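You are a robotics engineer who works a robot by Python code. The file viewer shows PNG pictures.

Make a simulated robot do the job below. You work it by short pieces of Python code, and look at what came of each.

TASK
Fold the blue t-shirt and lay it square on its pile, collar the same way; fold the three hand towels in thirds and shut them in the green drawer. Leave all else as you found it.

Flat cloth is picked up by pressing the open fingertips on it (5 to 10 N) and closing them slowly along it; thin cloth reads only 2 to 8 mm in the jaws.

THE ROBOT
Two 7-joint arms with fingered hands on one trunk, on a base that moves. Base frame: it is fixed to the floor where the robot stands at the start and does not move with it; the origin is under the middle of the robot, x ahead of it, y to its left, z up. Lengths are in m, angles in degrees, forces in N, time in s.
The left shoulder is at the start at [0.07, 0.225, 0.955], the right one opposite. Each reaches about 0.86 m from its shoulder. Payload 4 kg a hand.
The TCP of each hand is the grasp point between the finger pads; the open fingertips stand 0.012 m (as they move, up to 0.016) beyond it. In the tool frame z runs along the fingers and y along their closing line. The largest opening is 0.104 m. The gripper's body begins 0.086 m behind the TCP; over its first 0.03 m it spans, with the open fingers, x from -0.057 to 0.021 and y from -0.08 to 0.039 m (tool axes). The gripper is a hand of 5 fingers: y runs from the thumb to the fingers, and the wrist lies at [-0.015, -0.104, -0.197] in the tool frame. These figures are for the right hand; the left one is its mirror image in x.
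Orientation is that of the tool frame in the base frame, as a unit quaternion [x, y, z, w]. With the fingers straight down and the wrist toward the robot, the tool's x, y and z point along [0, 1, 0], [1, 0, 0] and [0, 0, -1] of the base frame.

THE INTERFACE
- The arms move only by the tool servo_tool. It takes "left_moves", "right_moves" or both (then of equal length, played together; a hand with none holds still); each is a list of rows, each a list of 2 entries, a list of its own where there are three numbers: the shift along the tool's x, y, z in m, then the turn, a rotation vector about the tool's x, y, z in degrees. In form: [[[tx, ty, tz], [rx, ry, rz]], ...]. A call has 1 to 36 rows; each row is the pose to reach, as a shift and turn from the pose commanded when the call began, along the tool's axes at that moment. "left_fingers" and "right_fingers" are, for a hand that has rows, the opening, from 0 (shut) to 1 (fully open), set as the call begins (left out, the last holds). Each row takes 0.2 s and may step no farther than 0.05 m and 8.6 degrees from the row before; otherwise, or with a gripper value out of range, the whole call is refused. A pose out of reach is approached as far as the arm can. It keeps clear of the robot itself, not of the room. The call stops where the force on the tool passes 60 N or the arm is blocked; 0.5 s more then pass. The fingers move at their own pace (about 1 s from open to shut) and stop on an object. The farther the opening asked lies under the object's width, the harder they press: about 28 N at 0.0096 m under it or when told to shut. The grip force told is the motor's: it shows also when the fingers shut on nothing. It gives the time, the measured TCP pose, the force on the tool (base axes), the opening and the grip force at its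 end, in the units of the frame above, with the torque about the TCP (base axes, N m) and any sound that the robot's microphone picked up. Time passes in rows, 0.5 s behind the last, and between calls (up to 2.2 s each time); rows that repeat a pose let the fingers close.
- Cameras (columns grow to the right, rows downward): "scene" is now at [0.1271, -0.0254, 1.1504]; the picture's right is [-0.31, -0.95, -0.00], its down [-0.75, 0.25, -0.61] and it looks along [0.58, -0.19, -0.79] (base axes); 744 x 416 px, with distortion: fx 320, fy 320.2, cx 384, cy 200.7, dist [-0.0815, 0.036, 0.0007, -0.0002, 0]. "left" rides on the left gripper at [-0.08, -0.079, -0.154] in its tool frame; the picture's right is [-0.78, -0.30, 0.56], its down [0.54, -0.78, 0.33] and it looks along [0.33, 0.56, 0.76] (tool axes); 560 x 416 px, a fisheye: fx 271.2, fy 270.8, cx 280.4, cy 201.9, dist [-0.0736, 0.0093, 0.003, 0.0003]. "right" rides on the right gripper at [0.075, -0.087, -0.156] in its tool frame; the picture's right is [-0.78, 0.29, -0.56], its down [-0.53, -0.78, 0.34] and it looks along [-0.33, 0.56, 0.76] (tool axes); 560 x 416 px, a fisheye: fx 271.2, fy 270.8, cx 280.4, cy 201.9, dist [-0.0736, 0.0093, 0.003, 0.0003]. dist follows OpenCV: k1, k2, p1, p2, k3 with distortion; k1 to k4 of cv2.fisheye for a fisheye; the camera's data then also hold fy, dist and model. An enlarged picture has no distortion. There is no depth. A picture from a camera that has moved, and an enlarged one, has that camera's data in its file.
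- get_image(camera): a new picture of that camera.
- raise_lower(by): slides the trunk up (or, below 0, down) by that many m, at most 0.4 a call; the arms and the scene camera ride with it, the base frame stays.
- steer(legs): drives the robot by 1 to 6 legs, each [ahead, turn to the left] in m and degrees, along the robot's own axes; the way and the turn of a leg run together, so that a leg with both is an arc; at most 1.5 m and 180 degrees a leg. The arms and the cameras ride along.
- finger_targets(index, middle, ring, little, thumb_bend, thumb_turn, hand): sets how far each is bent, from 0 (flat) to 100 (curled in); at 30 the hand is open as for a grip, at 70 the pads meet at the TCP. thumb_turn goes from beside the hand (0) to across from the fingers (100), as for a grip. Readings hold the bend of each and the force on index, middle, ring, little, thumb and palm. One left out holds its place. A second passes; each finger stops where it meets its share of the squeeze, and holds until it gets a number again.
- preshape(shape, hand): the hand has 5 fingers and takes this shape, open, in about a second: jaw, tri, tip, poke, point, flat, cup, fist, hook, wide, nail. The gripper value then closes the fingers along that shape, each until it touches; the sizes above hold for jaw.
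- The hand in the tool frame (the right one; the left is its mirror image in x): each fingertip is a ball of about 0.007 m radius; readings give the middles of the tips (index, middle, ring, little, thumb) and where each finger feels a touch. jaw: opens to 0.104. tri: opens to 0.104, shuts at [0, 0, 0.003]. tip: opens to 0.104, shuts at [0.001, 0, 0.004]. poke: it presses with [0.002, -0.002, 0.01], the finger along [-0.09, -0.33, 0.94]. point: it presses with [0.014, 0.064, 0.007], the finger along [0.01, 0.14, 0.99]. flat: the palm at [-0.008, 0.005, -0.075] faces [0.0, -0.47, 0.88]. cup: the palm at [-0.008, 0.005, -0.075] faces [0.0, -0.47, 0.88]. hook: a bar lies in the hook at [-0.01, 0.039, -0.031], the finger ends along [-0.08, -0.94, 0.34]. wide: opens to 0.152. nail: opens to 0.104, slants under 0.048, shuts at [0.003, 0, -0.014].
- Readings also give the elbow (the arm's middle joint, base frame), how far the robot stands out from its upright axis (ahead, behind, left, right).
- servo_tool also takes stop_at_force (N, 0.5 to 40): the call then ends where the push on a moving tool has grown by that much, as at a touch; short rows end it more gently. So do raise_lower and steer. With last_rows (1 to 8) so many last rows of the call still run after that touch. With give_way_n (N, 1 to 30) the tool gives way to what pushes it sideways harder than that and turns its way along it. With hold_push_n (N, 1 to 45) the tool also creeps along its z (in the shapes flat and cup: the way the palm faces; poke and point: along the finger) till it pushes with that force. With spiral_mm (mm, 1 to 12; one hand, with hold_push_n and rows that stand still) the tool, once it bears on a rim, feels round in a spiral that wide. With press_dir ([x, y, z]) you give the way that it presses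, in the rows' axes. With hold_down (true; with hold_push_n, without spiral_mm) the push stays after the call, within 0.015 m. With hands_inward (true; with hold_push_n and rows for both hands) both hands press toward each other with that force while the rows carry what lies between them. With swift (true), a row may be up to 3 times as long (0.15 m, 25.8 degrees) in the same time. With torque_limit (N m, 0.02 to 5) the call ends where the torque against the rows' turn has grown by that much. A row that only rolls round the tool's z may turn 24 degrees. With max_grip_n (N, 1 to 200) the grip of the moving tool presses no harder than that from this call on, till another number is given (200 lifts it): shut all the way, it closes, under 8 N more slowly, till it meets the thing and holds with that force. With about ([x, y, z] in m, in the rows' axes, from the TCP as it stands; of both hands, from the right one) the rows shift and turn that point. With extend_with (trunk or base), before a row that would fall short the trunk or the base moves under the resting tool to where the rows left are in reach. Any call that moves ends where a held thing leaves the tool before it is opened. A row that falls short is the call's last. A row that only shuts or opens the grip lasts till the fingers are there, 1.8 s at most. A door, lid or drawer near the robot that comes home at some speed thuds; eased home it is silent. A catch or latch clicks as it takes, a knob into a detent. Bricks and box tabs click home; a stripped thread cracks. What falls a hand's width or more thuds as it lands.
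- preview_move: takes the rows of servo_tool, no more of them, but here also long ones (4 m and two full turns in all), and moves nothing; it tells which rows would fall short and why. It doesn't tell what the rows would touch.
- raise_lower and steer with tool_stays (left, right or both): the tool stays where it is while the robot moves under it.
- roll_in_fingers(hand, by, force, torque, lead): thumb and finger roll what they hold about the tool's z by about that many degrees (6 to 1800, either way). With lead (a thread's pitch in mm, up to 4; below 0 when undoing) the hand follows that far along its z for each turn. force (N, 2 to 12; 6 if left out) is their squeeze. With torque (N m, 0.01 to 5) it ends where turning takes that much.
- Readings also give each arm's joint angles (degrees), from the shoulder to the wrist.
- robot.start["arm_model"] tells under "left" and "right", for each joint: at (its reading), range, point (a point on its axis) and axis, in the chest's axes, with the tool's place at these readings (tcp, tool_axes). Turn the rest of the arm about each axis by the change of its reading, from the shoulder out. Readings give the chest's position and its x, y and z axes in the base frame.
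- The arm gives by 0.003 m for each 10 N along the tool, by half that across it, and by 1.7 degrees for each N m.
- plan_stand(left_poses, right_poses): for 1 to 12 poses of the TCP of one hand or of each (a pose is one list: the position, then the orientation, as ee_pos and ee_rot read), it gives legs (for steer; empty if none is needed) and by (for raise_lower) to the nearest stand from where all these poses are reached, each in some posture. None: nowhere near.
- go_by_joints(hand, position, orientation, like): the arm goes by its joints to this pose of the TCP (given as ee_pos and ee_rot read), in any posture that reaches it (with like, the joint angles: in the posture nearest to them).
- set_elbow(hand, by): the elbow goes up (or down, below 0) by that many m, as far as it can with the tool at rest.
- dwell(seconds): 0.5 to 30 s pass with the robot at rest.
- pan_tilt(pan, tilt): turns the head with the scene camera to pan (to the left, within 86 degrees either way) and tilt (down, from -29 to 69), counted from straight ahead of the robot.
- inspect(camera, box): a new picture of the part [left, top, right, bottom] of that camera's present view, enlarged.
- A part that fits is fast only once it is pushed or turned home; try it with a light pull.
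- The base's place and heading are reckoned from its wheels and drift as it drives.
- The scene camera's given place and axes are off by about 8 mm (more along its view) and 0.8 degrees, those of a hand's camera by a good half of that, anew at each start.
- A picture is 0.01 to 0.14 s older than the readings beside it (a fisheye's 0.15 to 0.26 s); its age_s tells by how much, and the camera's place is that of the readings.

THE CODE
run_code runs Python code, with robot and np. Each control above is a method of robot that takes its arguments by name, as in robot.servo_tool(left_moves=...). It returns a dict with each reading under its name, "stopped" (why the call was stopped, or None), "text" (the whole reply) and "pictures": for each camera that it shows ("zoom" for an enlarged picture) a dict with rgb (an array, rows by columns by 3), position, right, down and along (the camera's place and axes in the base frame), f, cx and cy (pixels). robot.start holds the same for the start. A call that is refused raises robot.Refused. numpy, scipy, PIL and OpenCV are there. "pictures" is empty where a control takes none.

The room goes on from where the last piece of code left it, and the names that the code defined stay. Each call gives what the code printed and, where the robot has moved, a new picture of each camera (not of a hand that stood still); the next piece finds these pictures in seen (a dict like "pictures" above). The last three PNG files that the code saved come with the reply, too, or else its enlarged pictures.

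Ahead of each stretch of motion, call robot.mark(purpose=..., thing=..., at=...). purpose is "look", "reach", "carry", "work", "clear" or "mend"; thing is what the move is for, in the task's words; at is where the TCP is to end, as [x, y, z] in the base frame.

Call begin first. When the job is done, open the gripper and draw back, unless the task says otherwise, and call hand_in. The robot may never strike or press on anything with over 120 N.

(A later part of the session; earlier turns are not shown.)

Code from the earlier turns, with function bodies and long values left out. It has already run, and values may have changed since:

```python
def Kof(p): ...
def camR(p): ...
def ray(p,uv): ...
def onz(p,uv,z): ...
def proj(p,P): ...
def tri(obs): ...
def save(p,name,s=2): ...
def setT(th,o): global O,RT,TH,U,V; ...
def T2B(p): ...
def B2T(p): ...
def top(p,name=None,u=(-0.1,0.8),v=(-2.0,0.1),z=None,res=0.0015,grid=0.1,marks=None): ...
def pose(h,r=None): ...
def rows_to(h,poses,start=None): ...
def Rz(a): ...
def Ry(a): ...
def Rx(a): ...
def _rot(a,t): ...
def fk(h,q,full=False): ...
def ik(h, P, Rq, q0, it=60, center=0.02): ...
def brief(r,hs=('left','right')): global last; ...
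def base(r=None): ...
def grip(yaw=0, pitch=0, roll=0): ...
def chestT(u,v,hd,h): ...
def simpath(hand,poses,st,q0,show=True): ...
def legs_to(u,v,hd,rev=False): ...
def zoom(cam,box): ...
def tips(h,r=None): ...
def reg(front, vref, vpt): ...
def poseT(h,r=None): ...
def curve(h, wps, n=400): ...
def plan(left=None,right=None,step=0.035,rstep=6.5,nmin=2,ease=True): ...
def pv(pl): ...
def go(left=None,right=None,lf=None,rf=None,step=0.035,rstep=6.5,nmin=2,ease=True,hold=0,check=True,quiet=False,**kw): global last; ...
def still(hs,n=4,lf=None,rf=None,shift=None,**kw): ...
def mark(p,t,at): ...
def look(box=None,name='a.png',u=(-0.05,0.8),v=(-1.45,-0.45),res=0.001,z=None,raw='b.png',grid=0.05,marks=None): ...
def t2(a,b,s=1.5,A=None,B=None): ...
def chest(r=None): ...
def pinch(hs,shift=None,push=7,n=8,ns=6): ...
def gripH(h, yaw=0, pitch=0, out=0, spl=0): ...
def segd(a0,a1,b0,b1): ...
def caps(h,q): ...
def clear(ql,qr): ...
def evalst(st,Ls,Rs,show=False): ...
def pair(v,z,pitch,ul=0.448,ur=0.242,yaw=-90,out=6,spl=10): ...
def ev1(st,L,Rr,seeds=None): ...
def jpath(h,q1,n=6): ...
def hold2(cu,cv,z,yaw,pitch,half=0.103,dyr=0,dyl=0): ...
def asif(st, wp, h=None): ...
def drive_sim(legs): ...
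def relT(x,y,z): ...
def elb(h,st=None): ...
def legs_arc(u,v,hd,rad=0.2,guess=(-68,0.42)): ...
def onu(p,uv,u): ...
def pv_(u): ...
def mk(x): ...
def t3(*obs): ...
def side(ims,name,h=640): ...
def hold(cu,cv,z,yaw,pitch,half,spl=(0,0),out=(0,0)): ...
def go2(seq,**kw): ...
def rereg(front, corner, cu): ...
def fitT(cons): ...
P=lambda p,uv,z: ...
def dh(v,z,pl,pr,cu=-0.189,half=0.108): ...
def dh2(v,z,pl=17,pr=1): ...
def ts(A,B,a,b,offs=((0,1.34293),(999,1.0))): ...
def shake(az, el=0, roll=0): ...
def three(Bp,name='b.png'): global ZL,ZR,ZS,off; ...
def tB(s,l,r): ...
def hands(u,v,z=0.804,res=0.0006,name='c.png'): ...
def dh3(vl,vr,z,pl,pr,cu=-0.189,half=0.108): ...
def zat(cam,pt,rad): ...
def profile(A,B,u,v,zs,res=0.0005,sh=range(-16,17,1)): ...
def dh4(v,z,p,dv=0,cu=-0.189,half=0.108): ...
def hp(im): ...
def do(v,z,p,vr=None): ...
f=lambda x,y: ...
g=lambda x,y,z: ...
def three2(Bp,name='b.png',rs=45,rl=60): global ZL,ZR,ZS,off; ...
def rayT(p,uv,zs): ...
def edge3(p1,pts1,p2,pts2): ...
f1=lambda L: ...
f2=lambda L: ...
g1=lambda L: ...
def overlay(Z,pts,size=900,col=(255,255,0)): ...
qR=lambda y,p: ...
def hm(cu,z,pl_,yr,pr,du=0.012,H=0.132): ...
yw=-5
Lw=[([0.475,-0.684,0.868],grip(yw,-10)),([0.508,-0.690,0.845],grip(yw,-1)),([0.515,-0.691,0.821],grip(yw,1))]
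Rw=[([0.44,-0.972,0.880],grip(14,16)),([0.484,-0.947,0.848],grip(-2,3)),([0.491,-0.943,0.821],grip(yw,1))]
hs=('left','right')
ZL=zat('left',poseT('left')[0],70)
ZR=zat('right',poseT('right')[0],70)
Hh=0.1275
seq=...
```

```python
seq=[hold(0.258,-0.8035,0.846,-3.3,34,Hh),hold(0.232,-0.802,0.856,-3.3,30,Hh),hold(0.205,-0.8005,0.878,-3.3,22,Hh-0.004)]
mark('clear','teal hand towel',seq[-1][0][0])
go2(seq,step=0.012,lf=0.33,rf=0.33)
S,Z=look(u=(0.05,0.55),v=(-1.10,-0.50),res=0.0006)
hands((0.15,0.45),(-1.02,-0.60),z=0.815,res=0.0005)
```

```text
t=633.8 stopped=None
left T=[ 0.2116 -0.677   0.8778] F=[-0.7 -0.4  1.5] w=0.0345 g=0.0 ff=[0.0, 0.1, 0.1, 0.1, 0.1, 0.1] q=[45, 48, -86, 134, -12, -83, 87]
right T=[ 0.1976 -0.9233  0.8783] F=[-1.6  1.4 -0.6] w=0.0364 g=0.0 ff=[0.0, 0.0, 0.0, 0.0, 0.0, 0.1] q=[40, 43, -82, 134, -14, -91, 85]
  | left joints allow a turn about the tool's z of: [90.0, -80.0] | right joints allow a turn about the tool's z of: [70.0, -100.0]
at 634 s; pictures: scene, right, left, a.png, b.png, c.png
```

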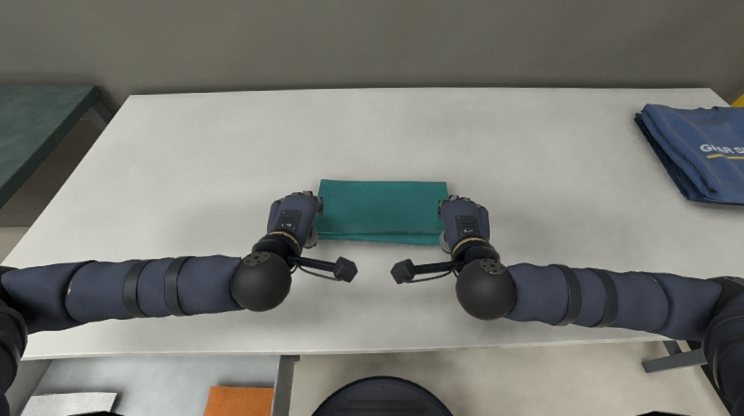

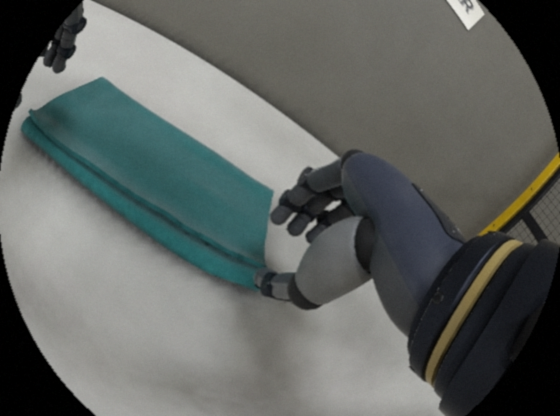

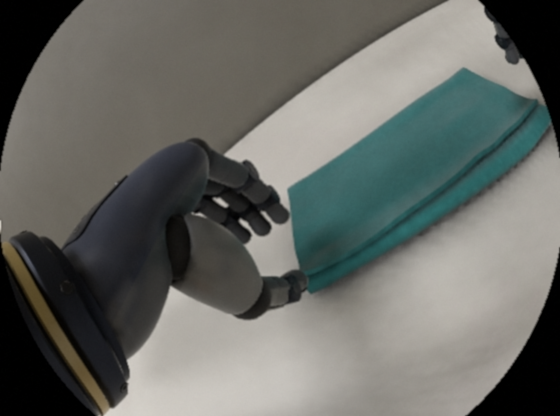

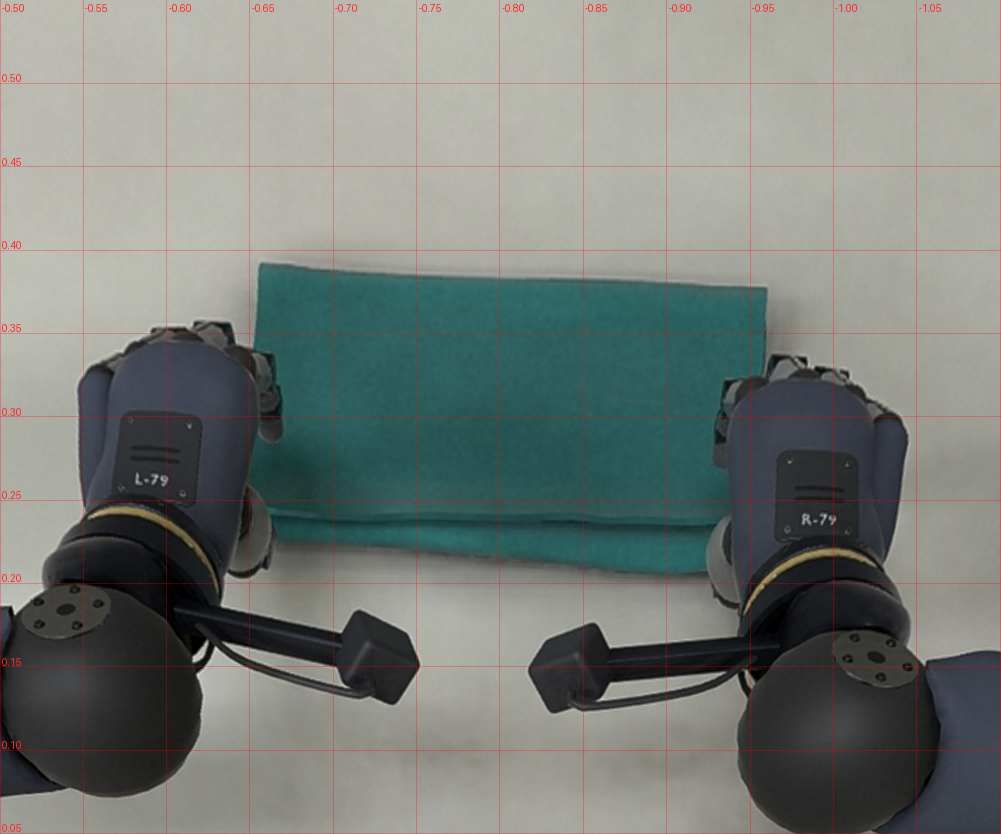

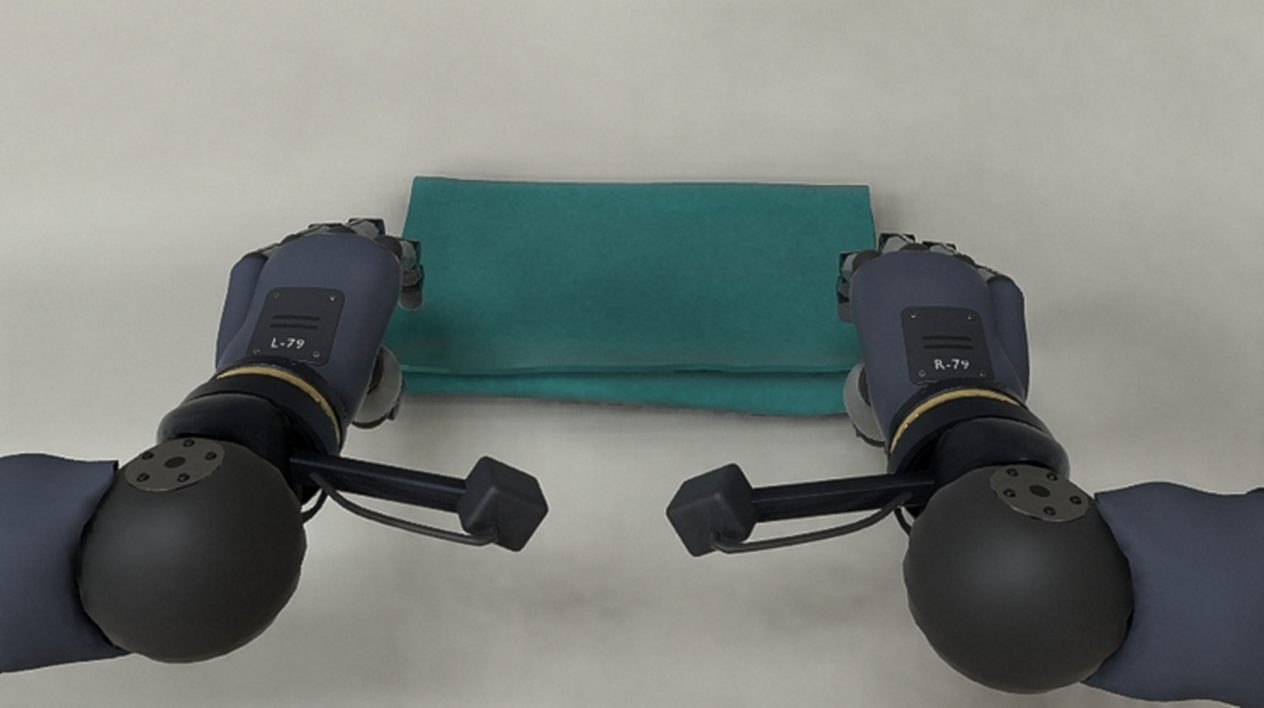

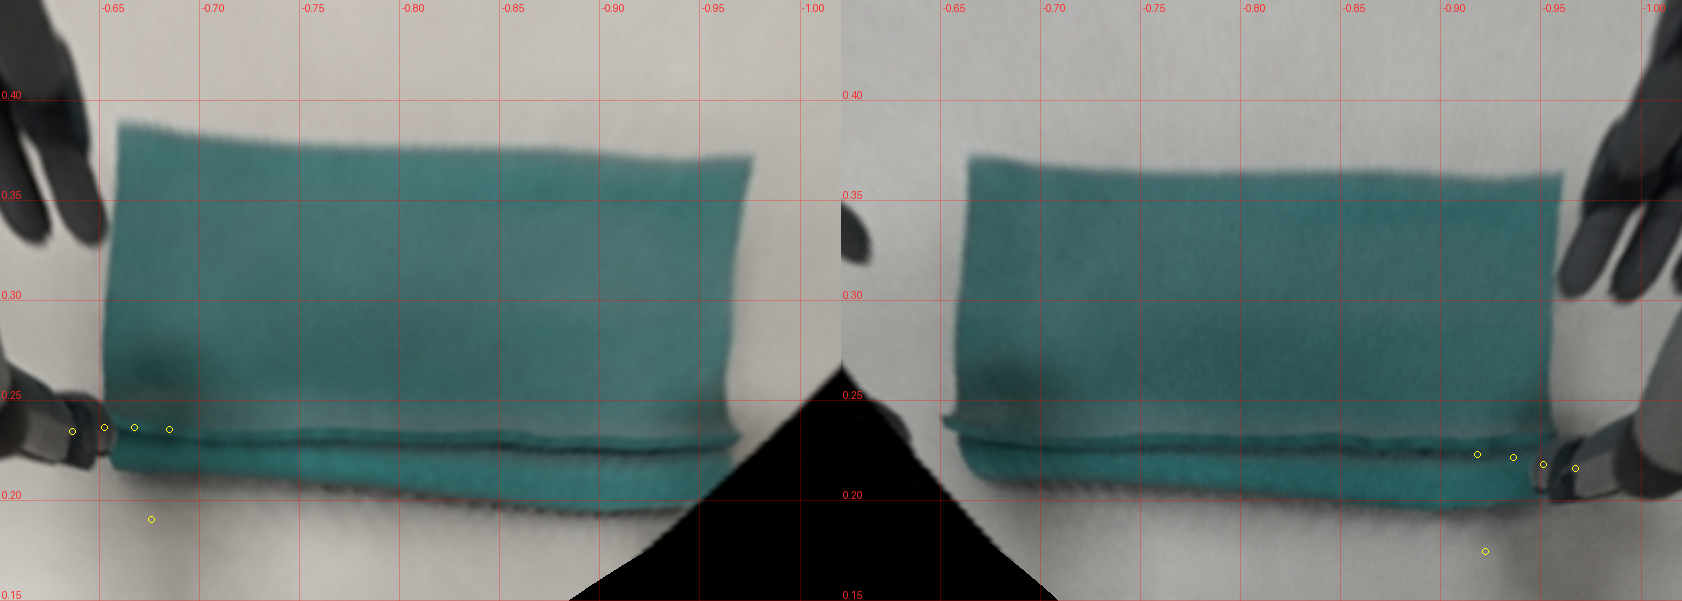

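```python
seq=[hold(0.216,-0.802,0.862,-2.6,14,0.113,(2,2)),hold(0.221,-0.803,0.829,-2.1,9,0.1085,(4,4))]
mark('reach','teal hand towel',seq[-1][0][0])
go2(seq,step=0.015,lf=0.41,rf=0.41)
print(B2T(tips('left')).round(3),B2T(tips('right')).round(3))
ZL=zat('left',poseT('left')[0],70); ZR=zat('right',poseT('right')[0],70); side([ZL,ZR],'b.png',700)
hands((0.15,0.35),(-1.00,-0.62),z=0.818,res=0.0005)
```

```text
t=635.3 stopped=None
left T=[ 0.2253 -0.6939  0.829 ] F=[0.  1.1 3. ] w=0.0414 g=0.1 ff=[0.0, 0.0, 0.0, 0.0, 0.0, 0.1] q=[48, 43, -84, 123, 6, -78, 81]
right T=[ 0.2178 -0.9116  0.8288] F=[ 0.   1.3 -0.4] w=0.0435 g=0.0 ff=[0.1, 0.0, 0.0, 0.1, 0.1, 0.1] q=[42, 41, -79, 123, 4, -80, 78]
  | left joints allow a turn about the tool's z of: [70.0, -50.0] | right joints allow a turn about the tool's z of: [50.0, -80.0]
[[ 0.254 -0.703  0.83 ]
 [ 0.254 -0.685  0.829]
 [ 0.257 -0.67   0.833]
 [ 0.258 -0.656  0.845]
 [ 0.197 -0.691  0.821]] [[ 0.246 -0.906  0.829]
 [ 0.247 -0.922  0.829]
 [ 0.248 -0.938  0.834]
 [ 0.246 -0.953  0.847]
 [ 0.189 -0.913  0.821]]
at 635 s; pictures: scene, right, left, b.png, c.png
```

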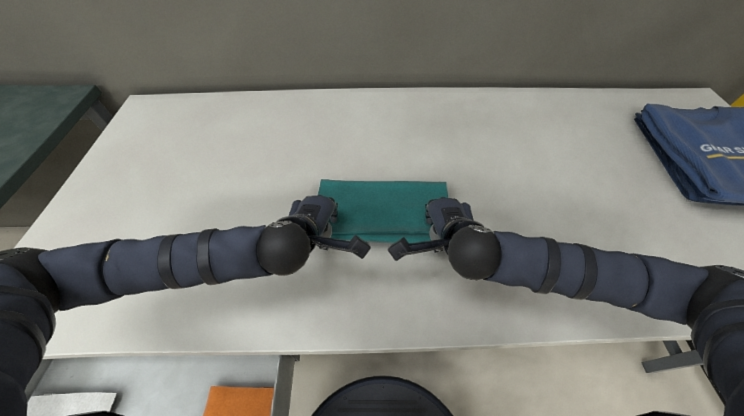

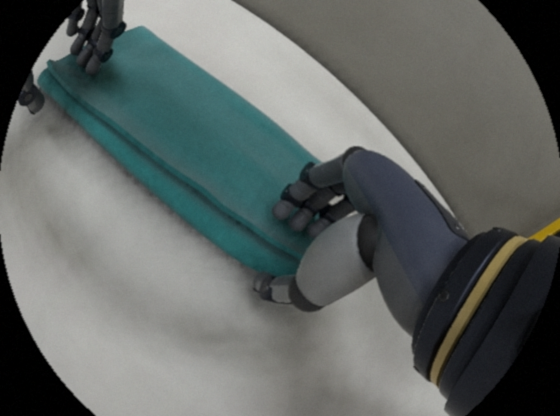

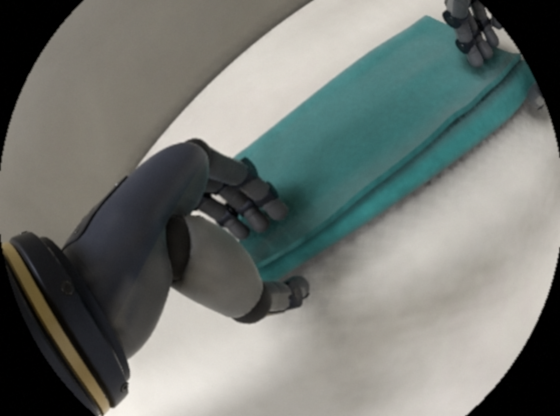

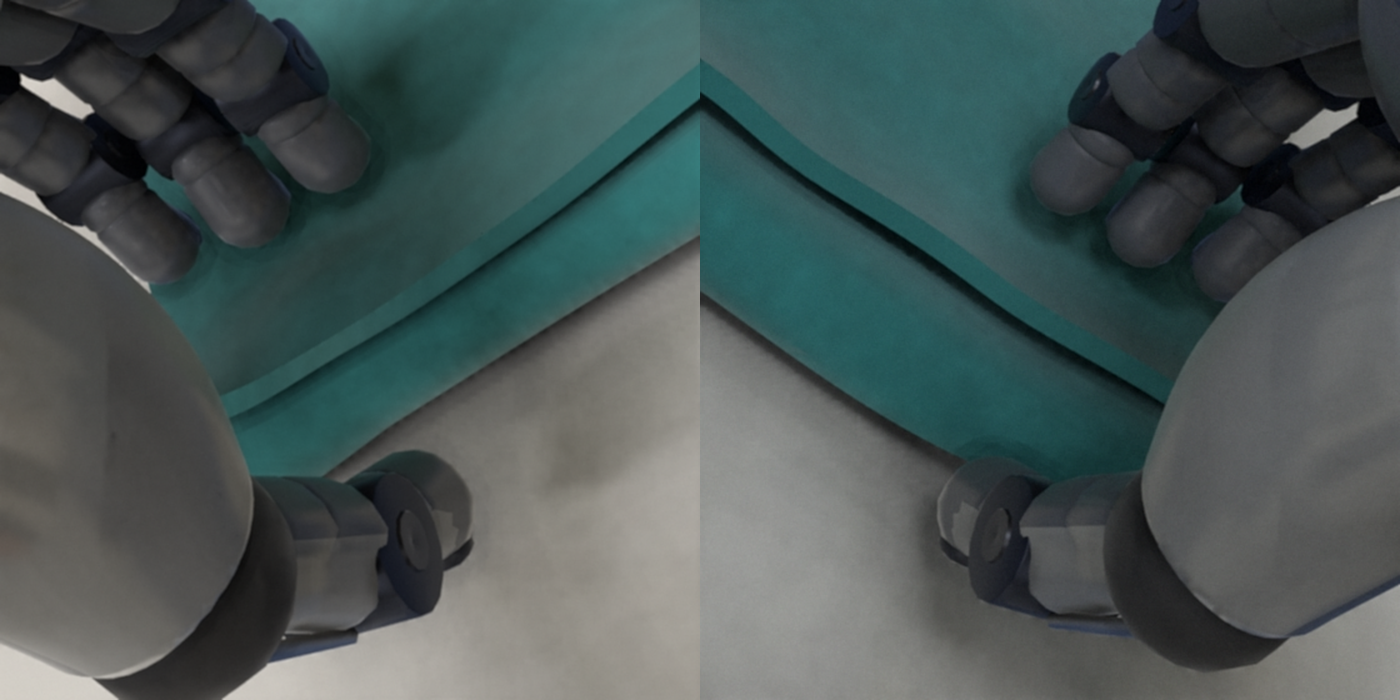

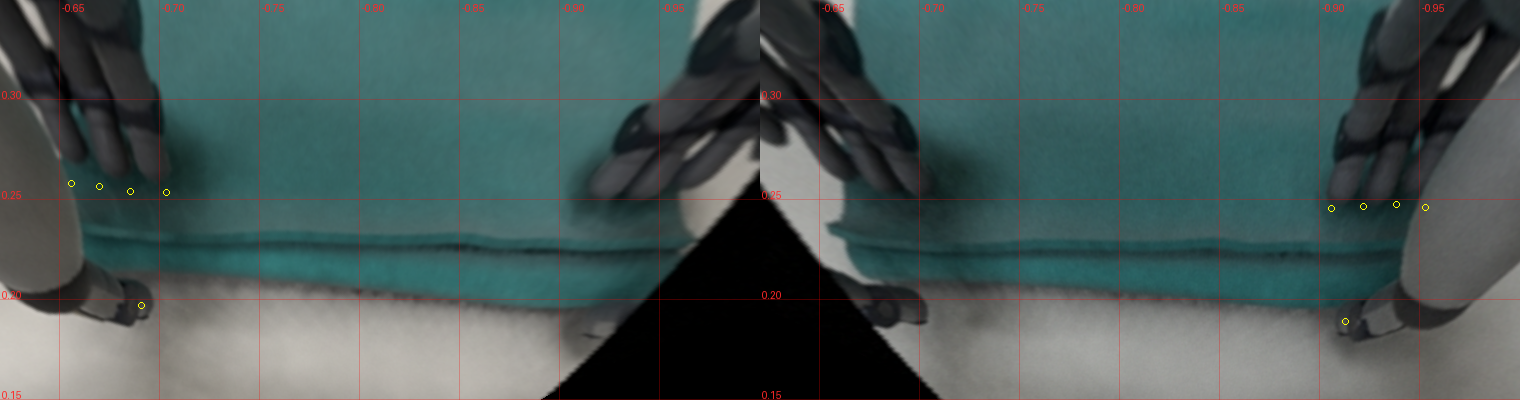

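```python
mark('reach','teal hand towel',[0.243,-0.694,0.817])
last=still(hs,n=6,shift={'left':[0.002,0,0],'right':[0.002,0,0]},hold_push_n=7)
last=pinch(hs,shift={'left':[0.018,-0.0006,0],'right':[0.018,-0.0006,0]})
ZL=zat('left',poseT('left')[0],70); ZR=zat('right',poseT('right')[0],70); side([ZL,ZR],'b.png',700)
```

```text
t=636.9 stopped=None
left T=[ 0.2271 -0.694   0.8237] F=[ 0.8 -0.3  2.9] w=0.0414 g=0.0 ff=[0.0, 0.0, 0.0, 0.0, 0.0, 0.1] q=[47, 43, -84, 122, 6, -76, 82]
right T=[ 0.2215 -0.9107  0.8176] F=[-3.3 -0.3  9.3] w=0.0423 g=0.2 ff=[0.1, 0.1, 0.0, 0.1, 7.5, 0.1] q=[41, 40, -79, 121, 3, -78, 79]
  | left joints allow a turn about the tool's z of: [70.0, -50.0] | right joints allow a turn about the tool's z of: [50.0, -70.0]
t=639.1 stopped=None
left T=[ 0.2459 -0.6948  0.8226] F=[-1.1  0.1  7. ] w=0.0000 g=7.2 ff=[0.1, 0.1, 0.1, 0.0, 0.0, 0.0] q=[48, 42, -84, 119, 7, -74, 80]
right T=[ 0.2403 -0.911   0.8191] F=[-0.5  3.   6.5] w=0.0063 g=7.3 ff=[0.1, 0.0, 0.0, 0.1, 0.0, 0.1] q=[42, 40, -78, 118, 4, -76, 78]
  | left joints allow a turn about the tool's z of: [70.0, -60.0] | right joints allow a turn about the tool's z of: [80.0, -70.0]
at 640 s; pictures: scene, right, left, b.png
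```

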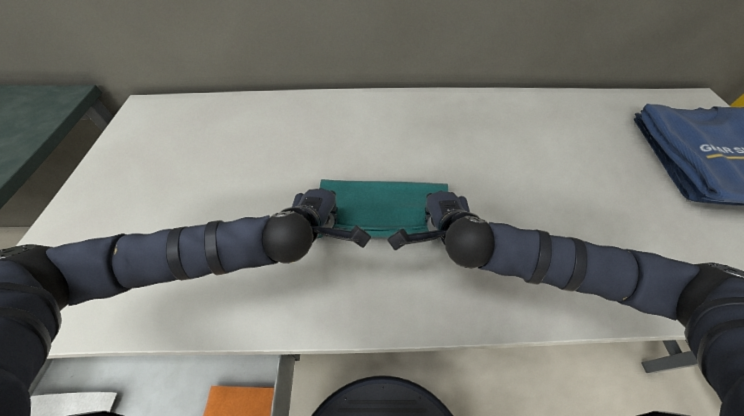

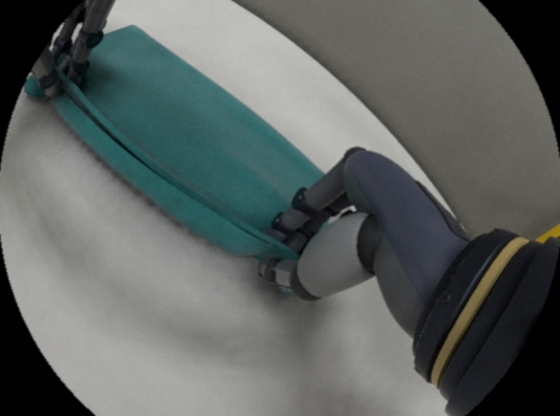

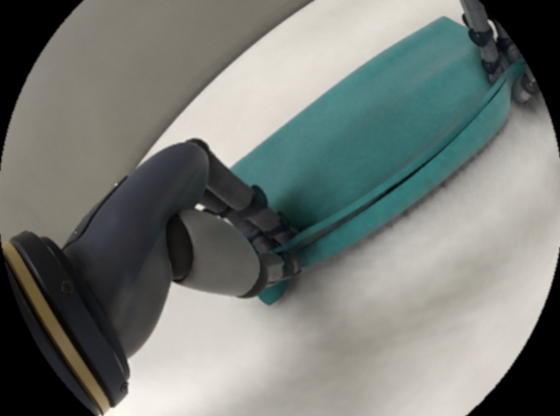

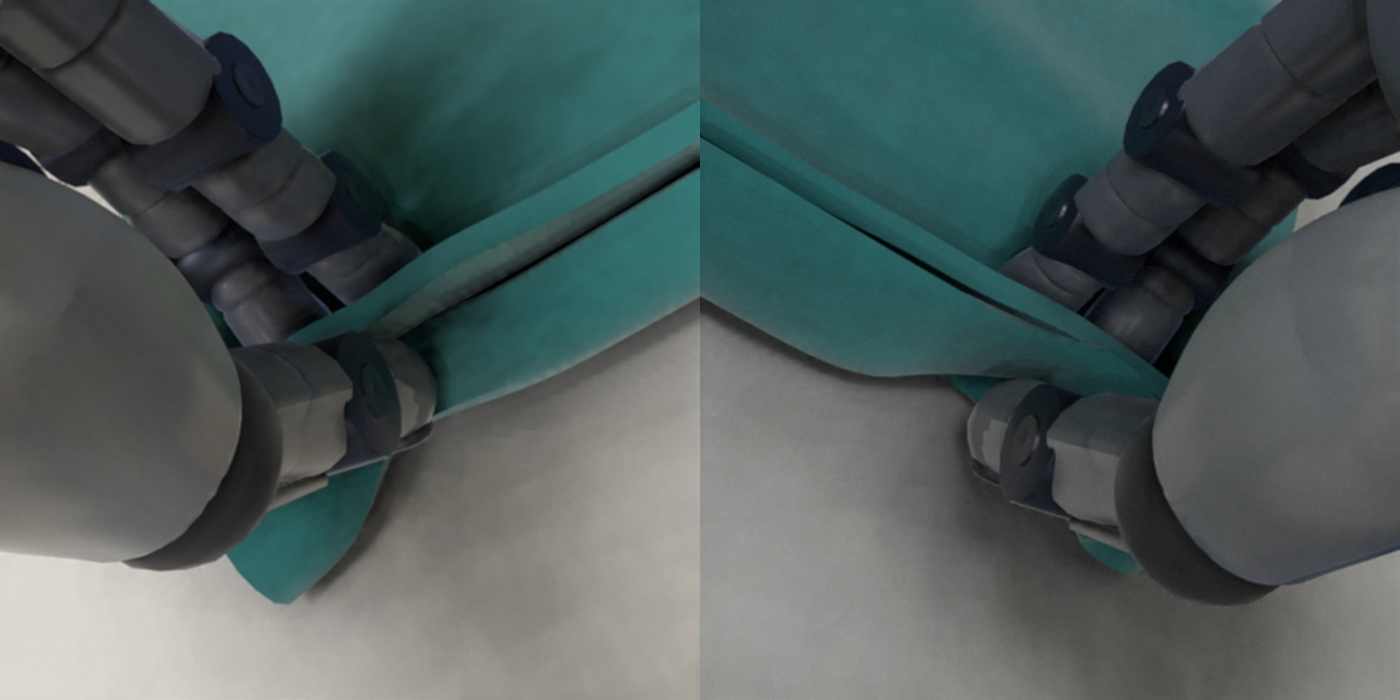

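```python
print(B2T(tips('left')).round(4),B2T(tips('right')).round(4))
Z1=zoom('right',[10,35,110,135]); Z2=zoom('left',[245,215,335,305]); Z3=zoom('left',[470,30,559,120]); side([Z1,Z2,Z3],'b.png',640)
```

```text
[[ 0.252  -0.7016  0.8183]
 [ 0.2517 -0.6848  0.8184]
 [ 0.2497 -0.6675  0.8226]
 [ 0.2503 -0.6527  0.8359]
 [ 0.2348 -0.6935  0.8166]] [[ 0.2481 -0.9047  0.8166]
 [ 0.2485 -0.9216  0.8156]
 [ 0.2435 -0.9385  0.8189]
 [ 0.2417 -0.9533  0.8317]
 [ 0.2216 -0.9112  0.8131]]
at 640 s; pictures: b.png
```

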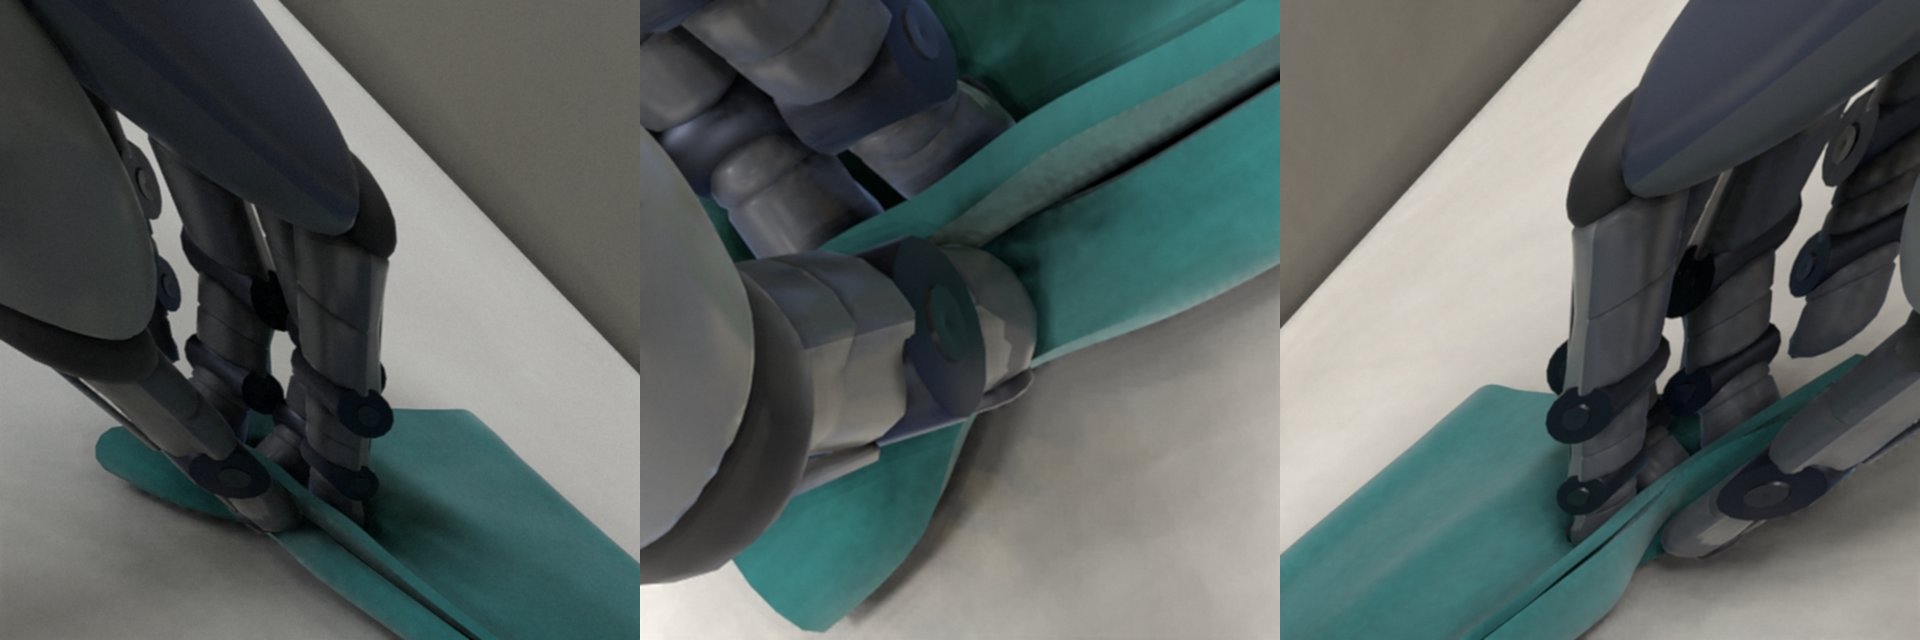

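```python
mark('mend','teal hand towel',[0.229,-0.694,0.819])
go(left=[([0.238,-0.6945,0.832],gripH('left',-2.1,10,0,4)),([0.228,-0.694,0.832],gripH('left',-2.1,12,0,4)),([0.228,-0.694,0.822],gripH('left',-2.1,12,0,4))],step=0.006,lf=0.45,max_grip_n=28)
print(B2T(tips('left')).round(4))
Z1=zoom('right',[5,45,105,145]); Z2=zat('left',poseT('left')[0],70); side([Z1,Z2],'b.png',700)
```

```text
t=641.5 stopped=None
left T=[ 0.2286 -0.6939  0.8198] F=[0.  0.2 1.1] w=0.0463 g=0.2 ff=[0.0, 0.0, 0.0, 0.0, 0.0, 0.0] q=[45, 43, -85, 122, 0, -76, 82]
  | left joints allow a turn about the tool's z of: [80.0, -80.0]
[[ 0.2595 -0.7033  0.8219]
 [ 0.2611 -0.6863  0.8228]
 [ 0.2619 -0.669   0.8252]
 [ 0.2623 -0.6555  0.839 ]
 [ 0.1996 -0.6912  0.8106]]
at 642 s; pictures: scene, left, b.png
```

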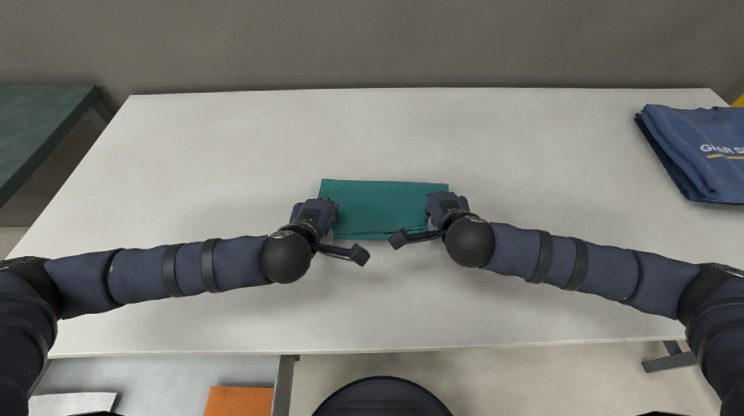

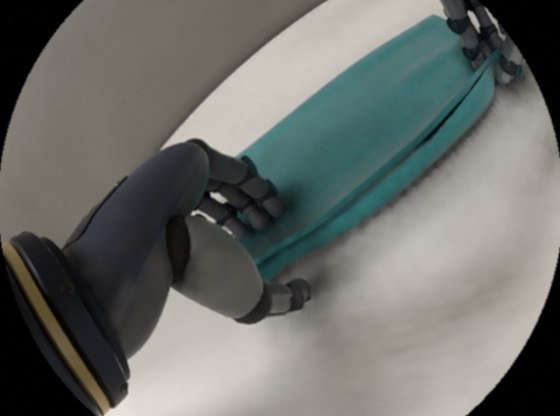

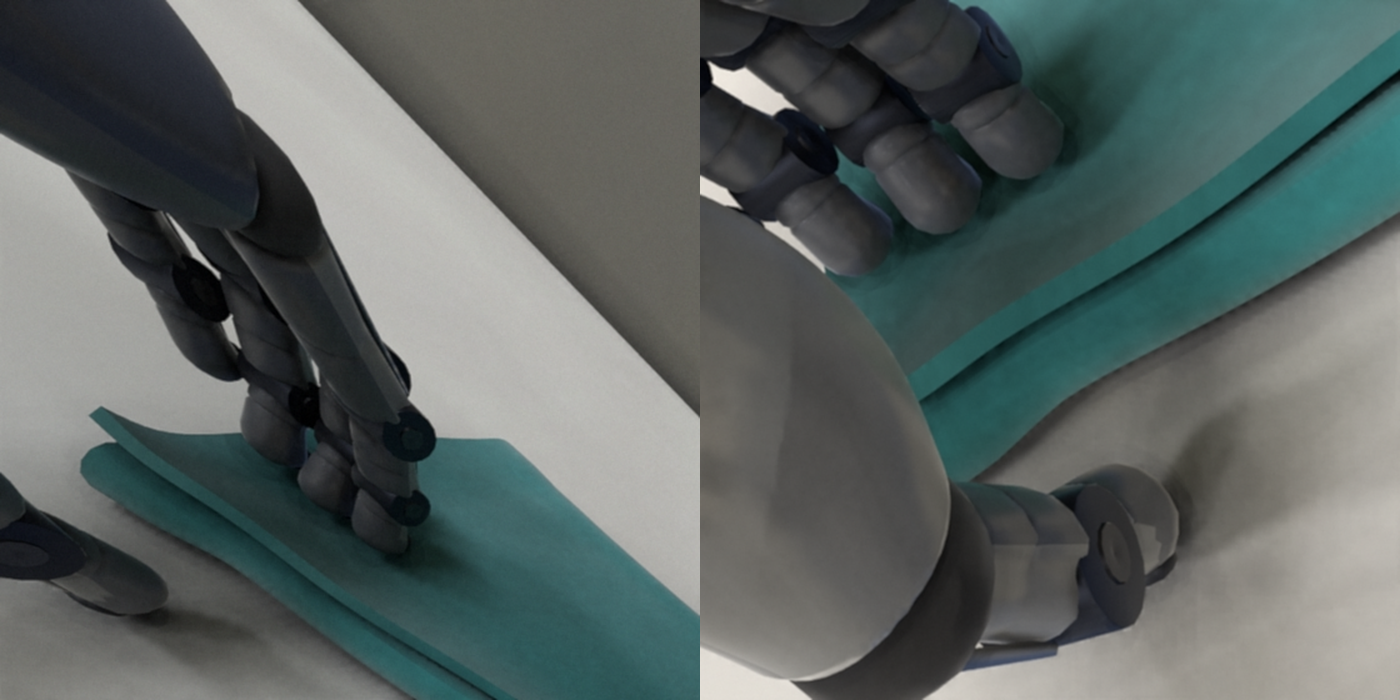

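```python
mark('reach','teal hand towel',[0.252,-0.694,0.817])
last=still(('left',),n=5,shift={'left':[0.007,0,0]},hold_push_n=7)
print(B2T(tips('left')).round(4))
last=pinch(('left',),shift={'left':[0.017,-0.0006,0]},push=7)
print(B2T(tips('left')).round(4))
Z1=zoom('right',[10,35,110,135]); Z2=zat('left',poseT('left')[0],70); side([Z1,Z2],'b.png',700)
```

```text
t=642.9 stopped=None
left T=[ 0.2349 -0.6947  0.8187] F=[-1.2 -0.5  5.4] w=0.0472 g=0.1 ff=[0.0, 0.1, 0.0, 0.0, 3.7, 0.0] q=[46, 43, -84, 121, 2, -75, 82]
  | left joints allow a turn about the tool's z of: [70.0, -80.0]
[[ 0.2658 -0.7041  0.8207]
 [ 0.2674 -0.6871  0.8215]
 [ 0.2683 -0.6697  0.8239]
 [ 0.2687 -0.6563  0.8377]
 [ 0.2038 -0.6905  0.8087]]
t=645.0 stopped=None
left T=[ 0.2546 -0.6951  0.8184] F=[ 0.3 -2.4  7.9] w=0.0048 g=7.3 ff=[0.0, 0.2, 0.0, 0.0, 0.0, 0.1] q=[46, 42, -83, 118, 2, -73, 80]
  | left joints allow a turn about the tool's z of: [70.0, -60.0]
[[ 0.2618 -0.7028  0.8158]
 [ 0.2659 -0.6851  0.8168]
 [ 0.2603 -0.6674  0.8178]
 [ 0.2596 -0.6523  0.8321]
 [ 0.2391 -0.6937  0.811 ]]
at 645 s; pictures: scene, left, b.png
```

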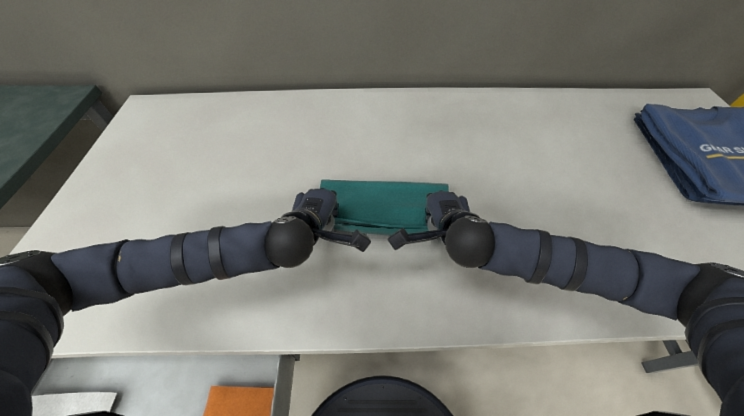

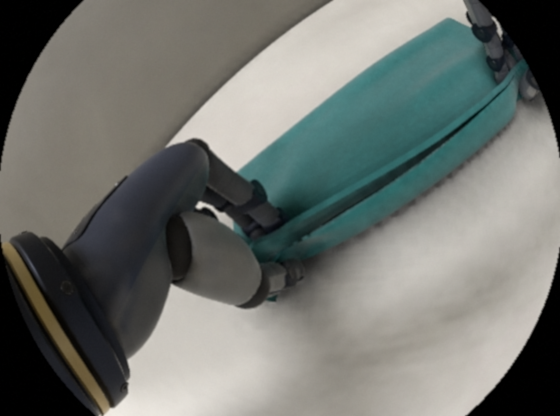

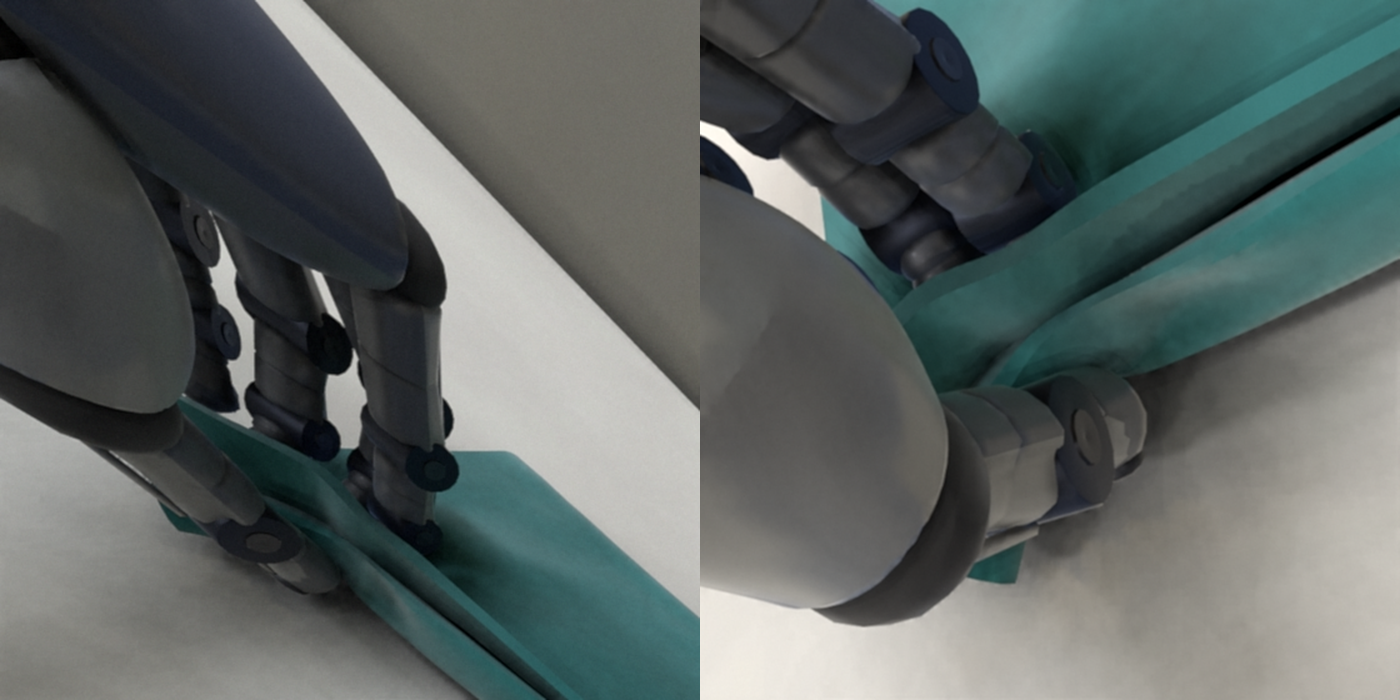

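```python
b=base(); c=relT(0.52,-0.04,0.99); print(b,c)
def hp(cu,cv,z,yaw,p): 
    h=hold(cu,cv,z,yaw,p,0.1085,(4,4)); return (h[0][0],gripH('left',yaw,p+3,0,4)),h[1]
seq=[hp(0.254,-0.804,0.86,-3.6,9),hp(0.275,-0.815,0.93,-3,7),hp(c[0],c[1],0.99,b[2]-1.5,5)]
mark('carry','teal hand towel',seq[-1][0][0])
go2(seq,step=0.018,lf=0,rf=0,max_grip_n=28)
ZS=zat('scene',[c[0],c[1],0.93],100); save(ZS,'b.png',1.8)
```

```text
[-0.2393 -0.7932 -1.2097] [ 0.2798 -0.8442  0.99  ]
t=648.2 stopped=None
left T=[ 0.2853 -0.7363  0.985 ] F=[-1.   1.5  1.4] w=0.0000 g=28.0 ff=[0.0, 0.0, 0.0, 0.1, 0.1, 0.0] q=[66, 34, -71, 121, 32, -91, 70]
right T=[ 0.2762 -0.9531  0.985 ] F=[-0.8  1.1 -1.2] w=0.0000 g=28.5 ff=[0.0, 0.0, 0.1, 0.1, 0.0, 0.1] q=[60, 44, -62, 124, 37, -90, 64]
  | left joints allow a turn about the tool's z of: [230.0, -100.0] | right joints allow a turn about the tool's z of: [100.0, -230.0]
at 649 s; pictures: scene, right, left, b.png
```

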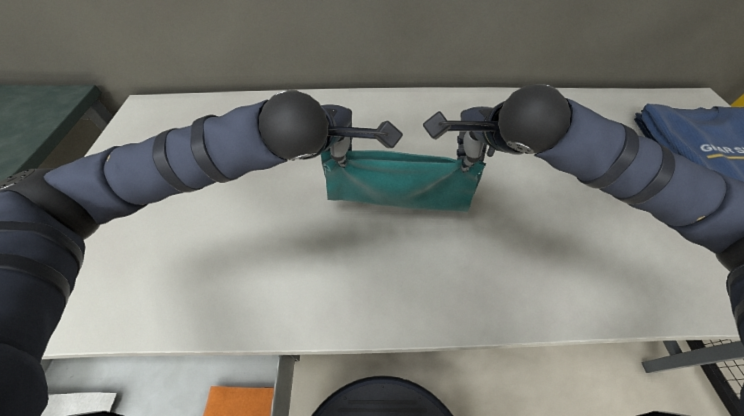

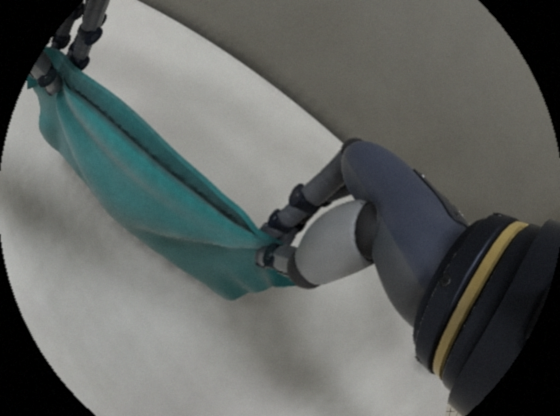

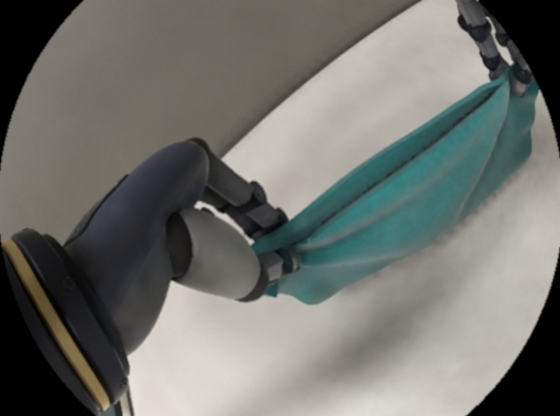

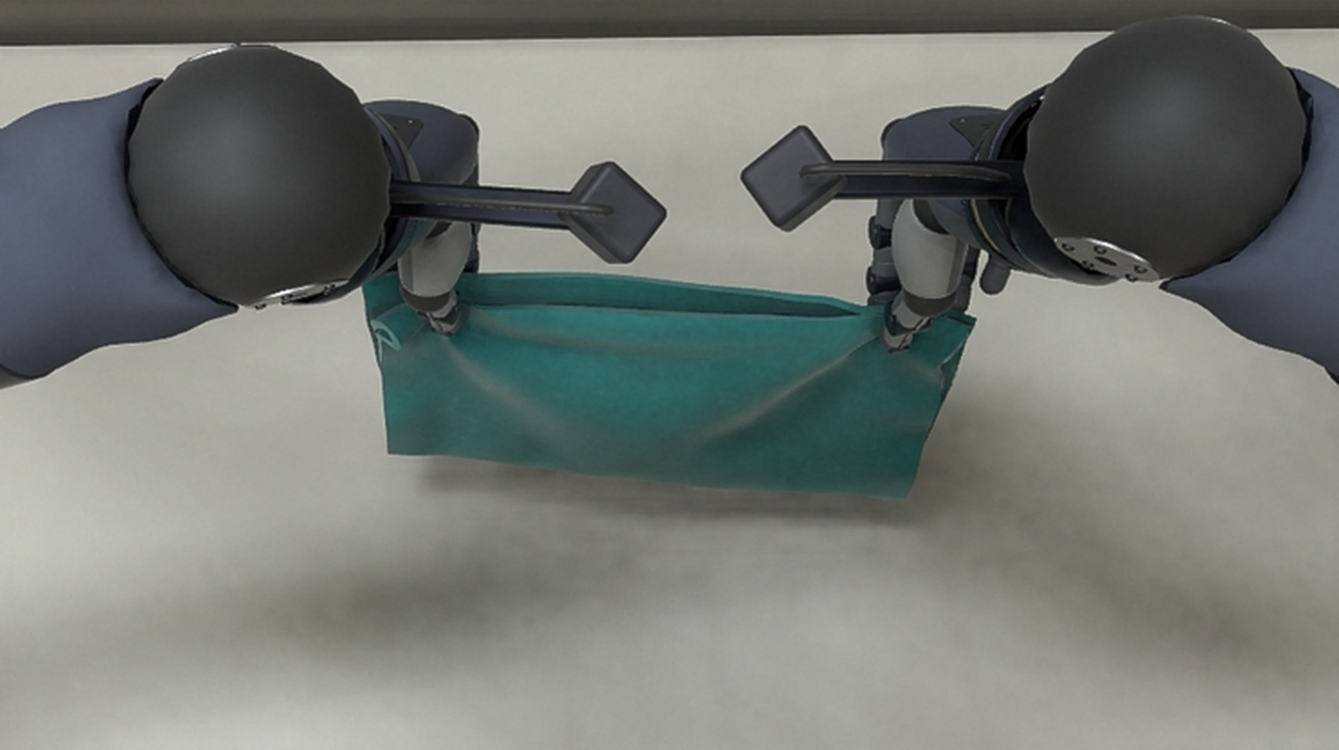

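```python
mark('carry','teal hand towel',[-0.30,-0.27,0.99])
last=robot.steer(legs=[[0,90.3]]); brief(last); print(base())
S=robot.get_image(camera='scene')['pictures']['scene']; save(S,'a.png',2.4)
```

```text
t=653.4 stopped=None
left T=[-0.2792 -0.2685  0.9856] F=[ 2.1 -0.6  2.5] w=0.0000 g=28.2 ff=[0.0, 0.0, 0.0, 0.0, 0.1, 0.1] q=[66, 34, -71, 121, 32, -91, 70]
right T=[-0.0633 -0.2854  0.9845] F=[-2.6 -1.  -1.1] w=0.0000 g=28.5 ff=[0.0, 0.0, 0.0, 0.0, 0.0, 0.0] q=[60, 44, -62, 124, 37, -90, 64]
[-0.2411 -0.7945 86.5903]
at 654 s; pictures: scene, right, left, a.png
```

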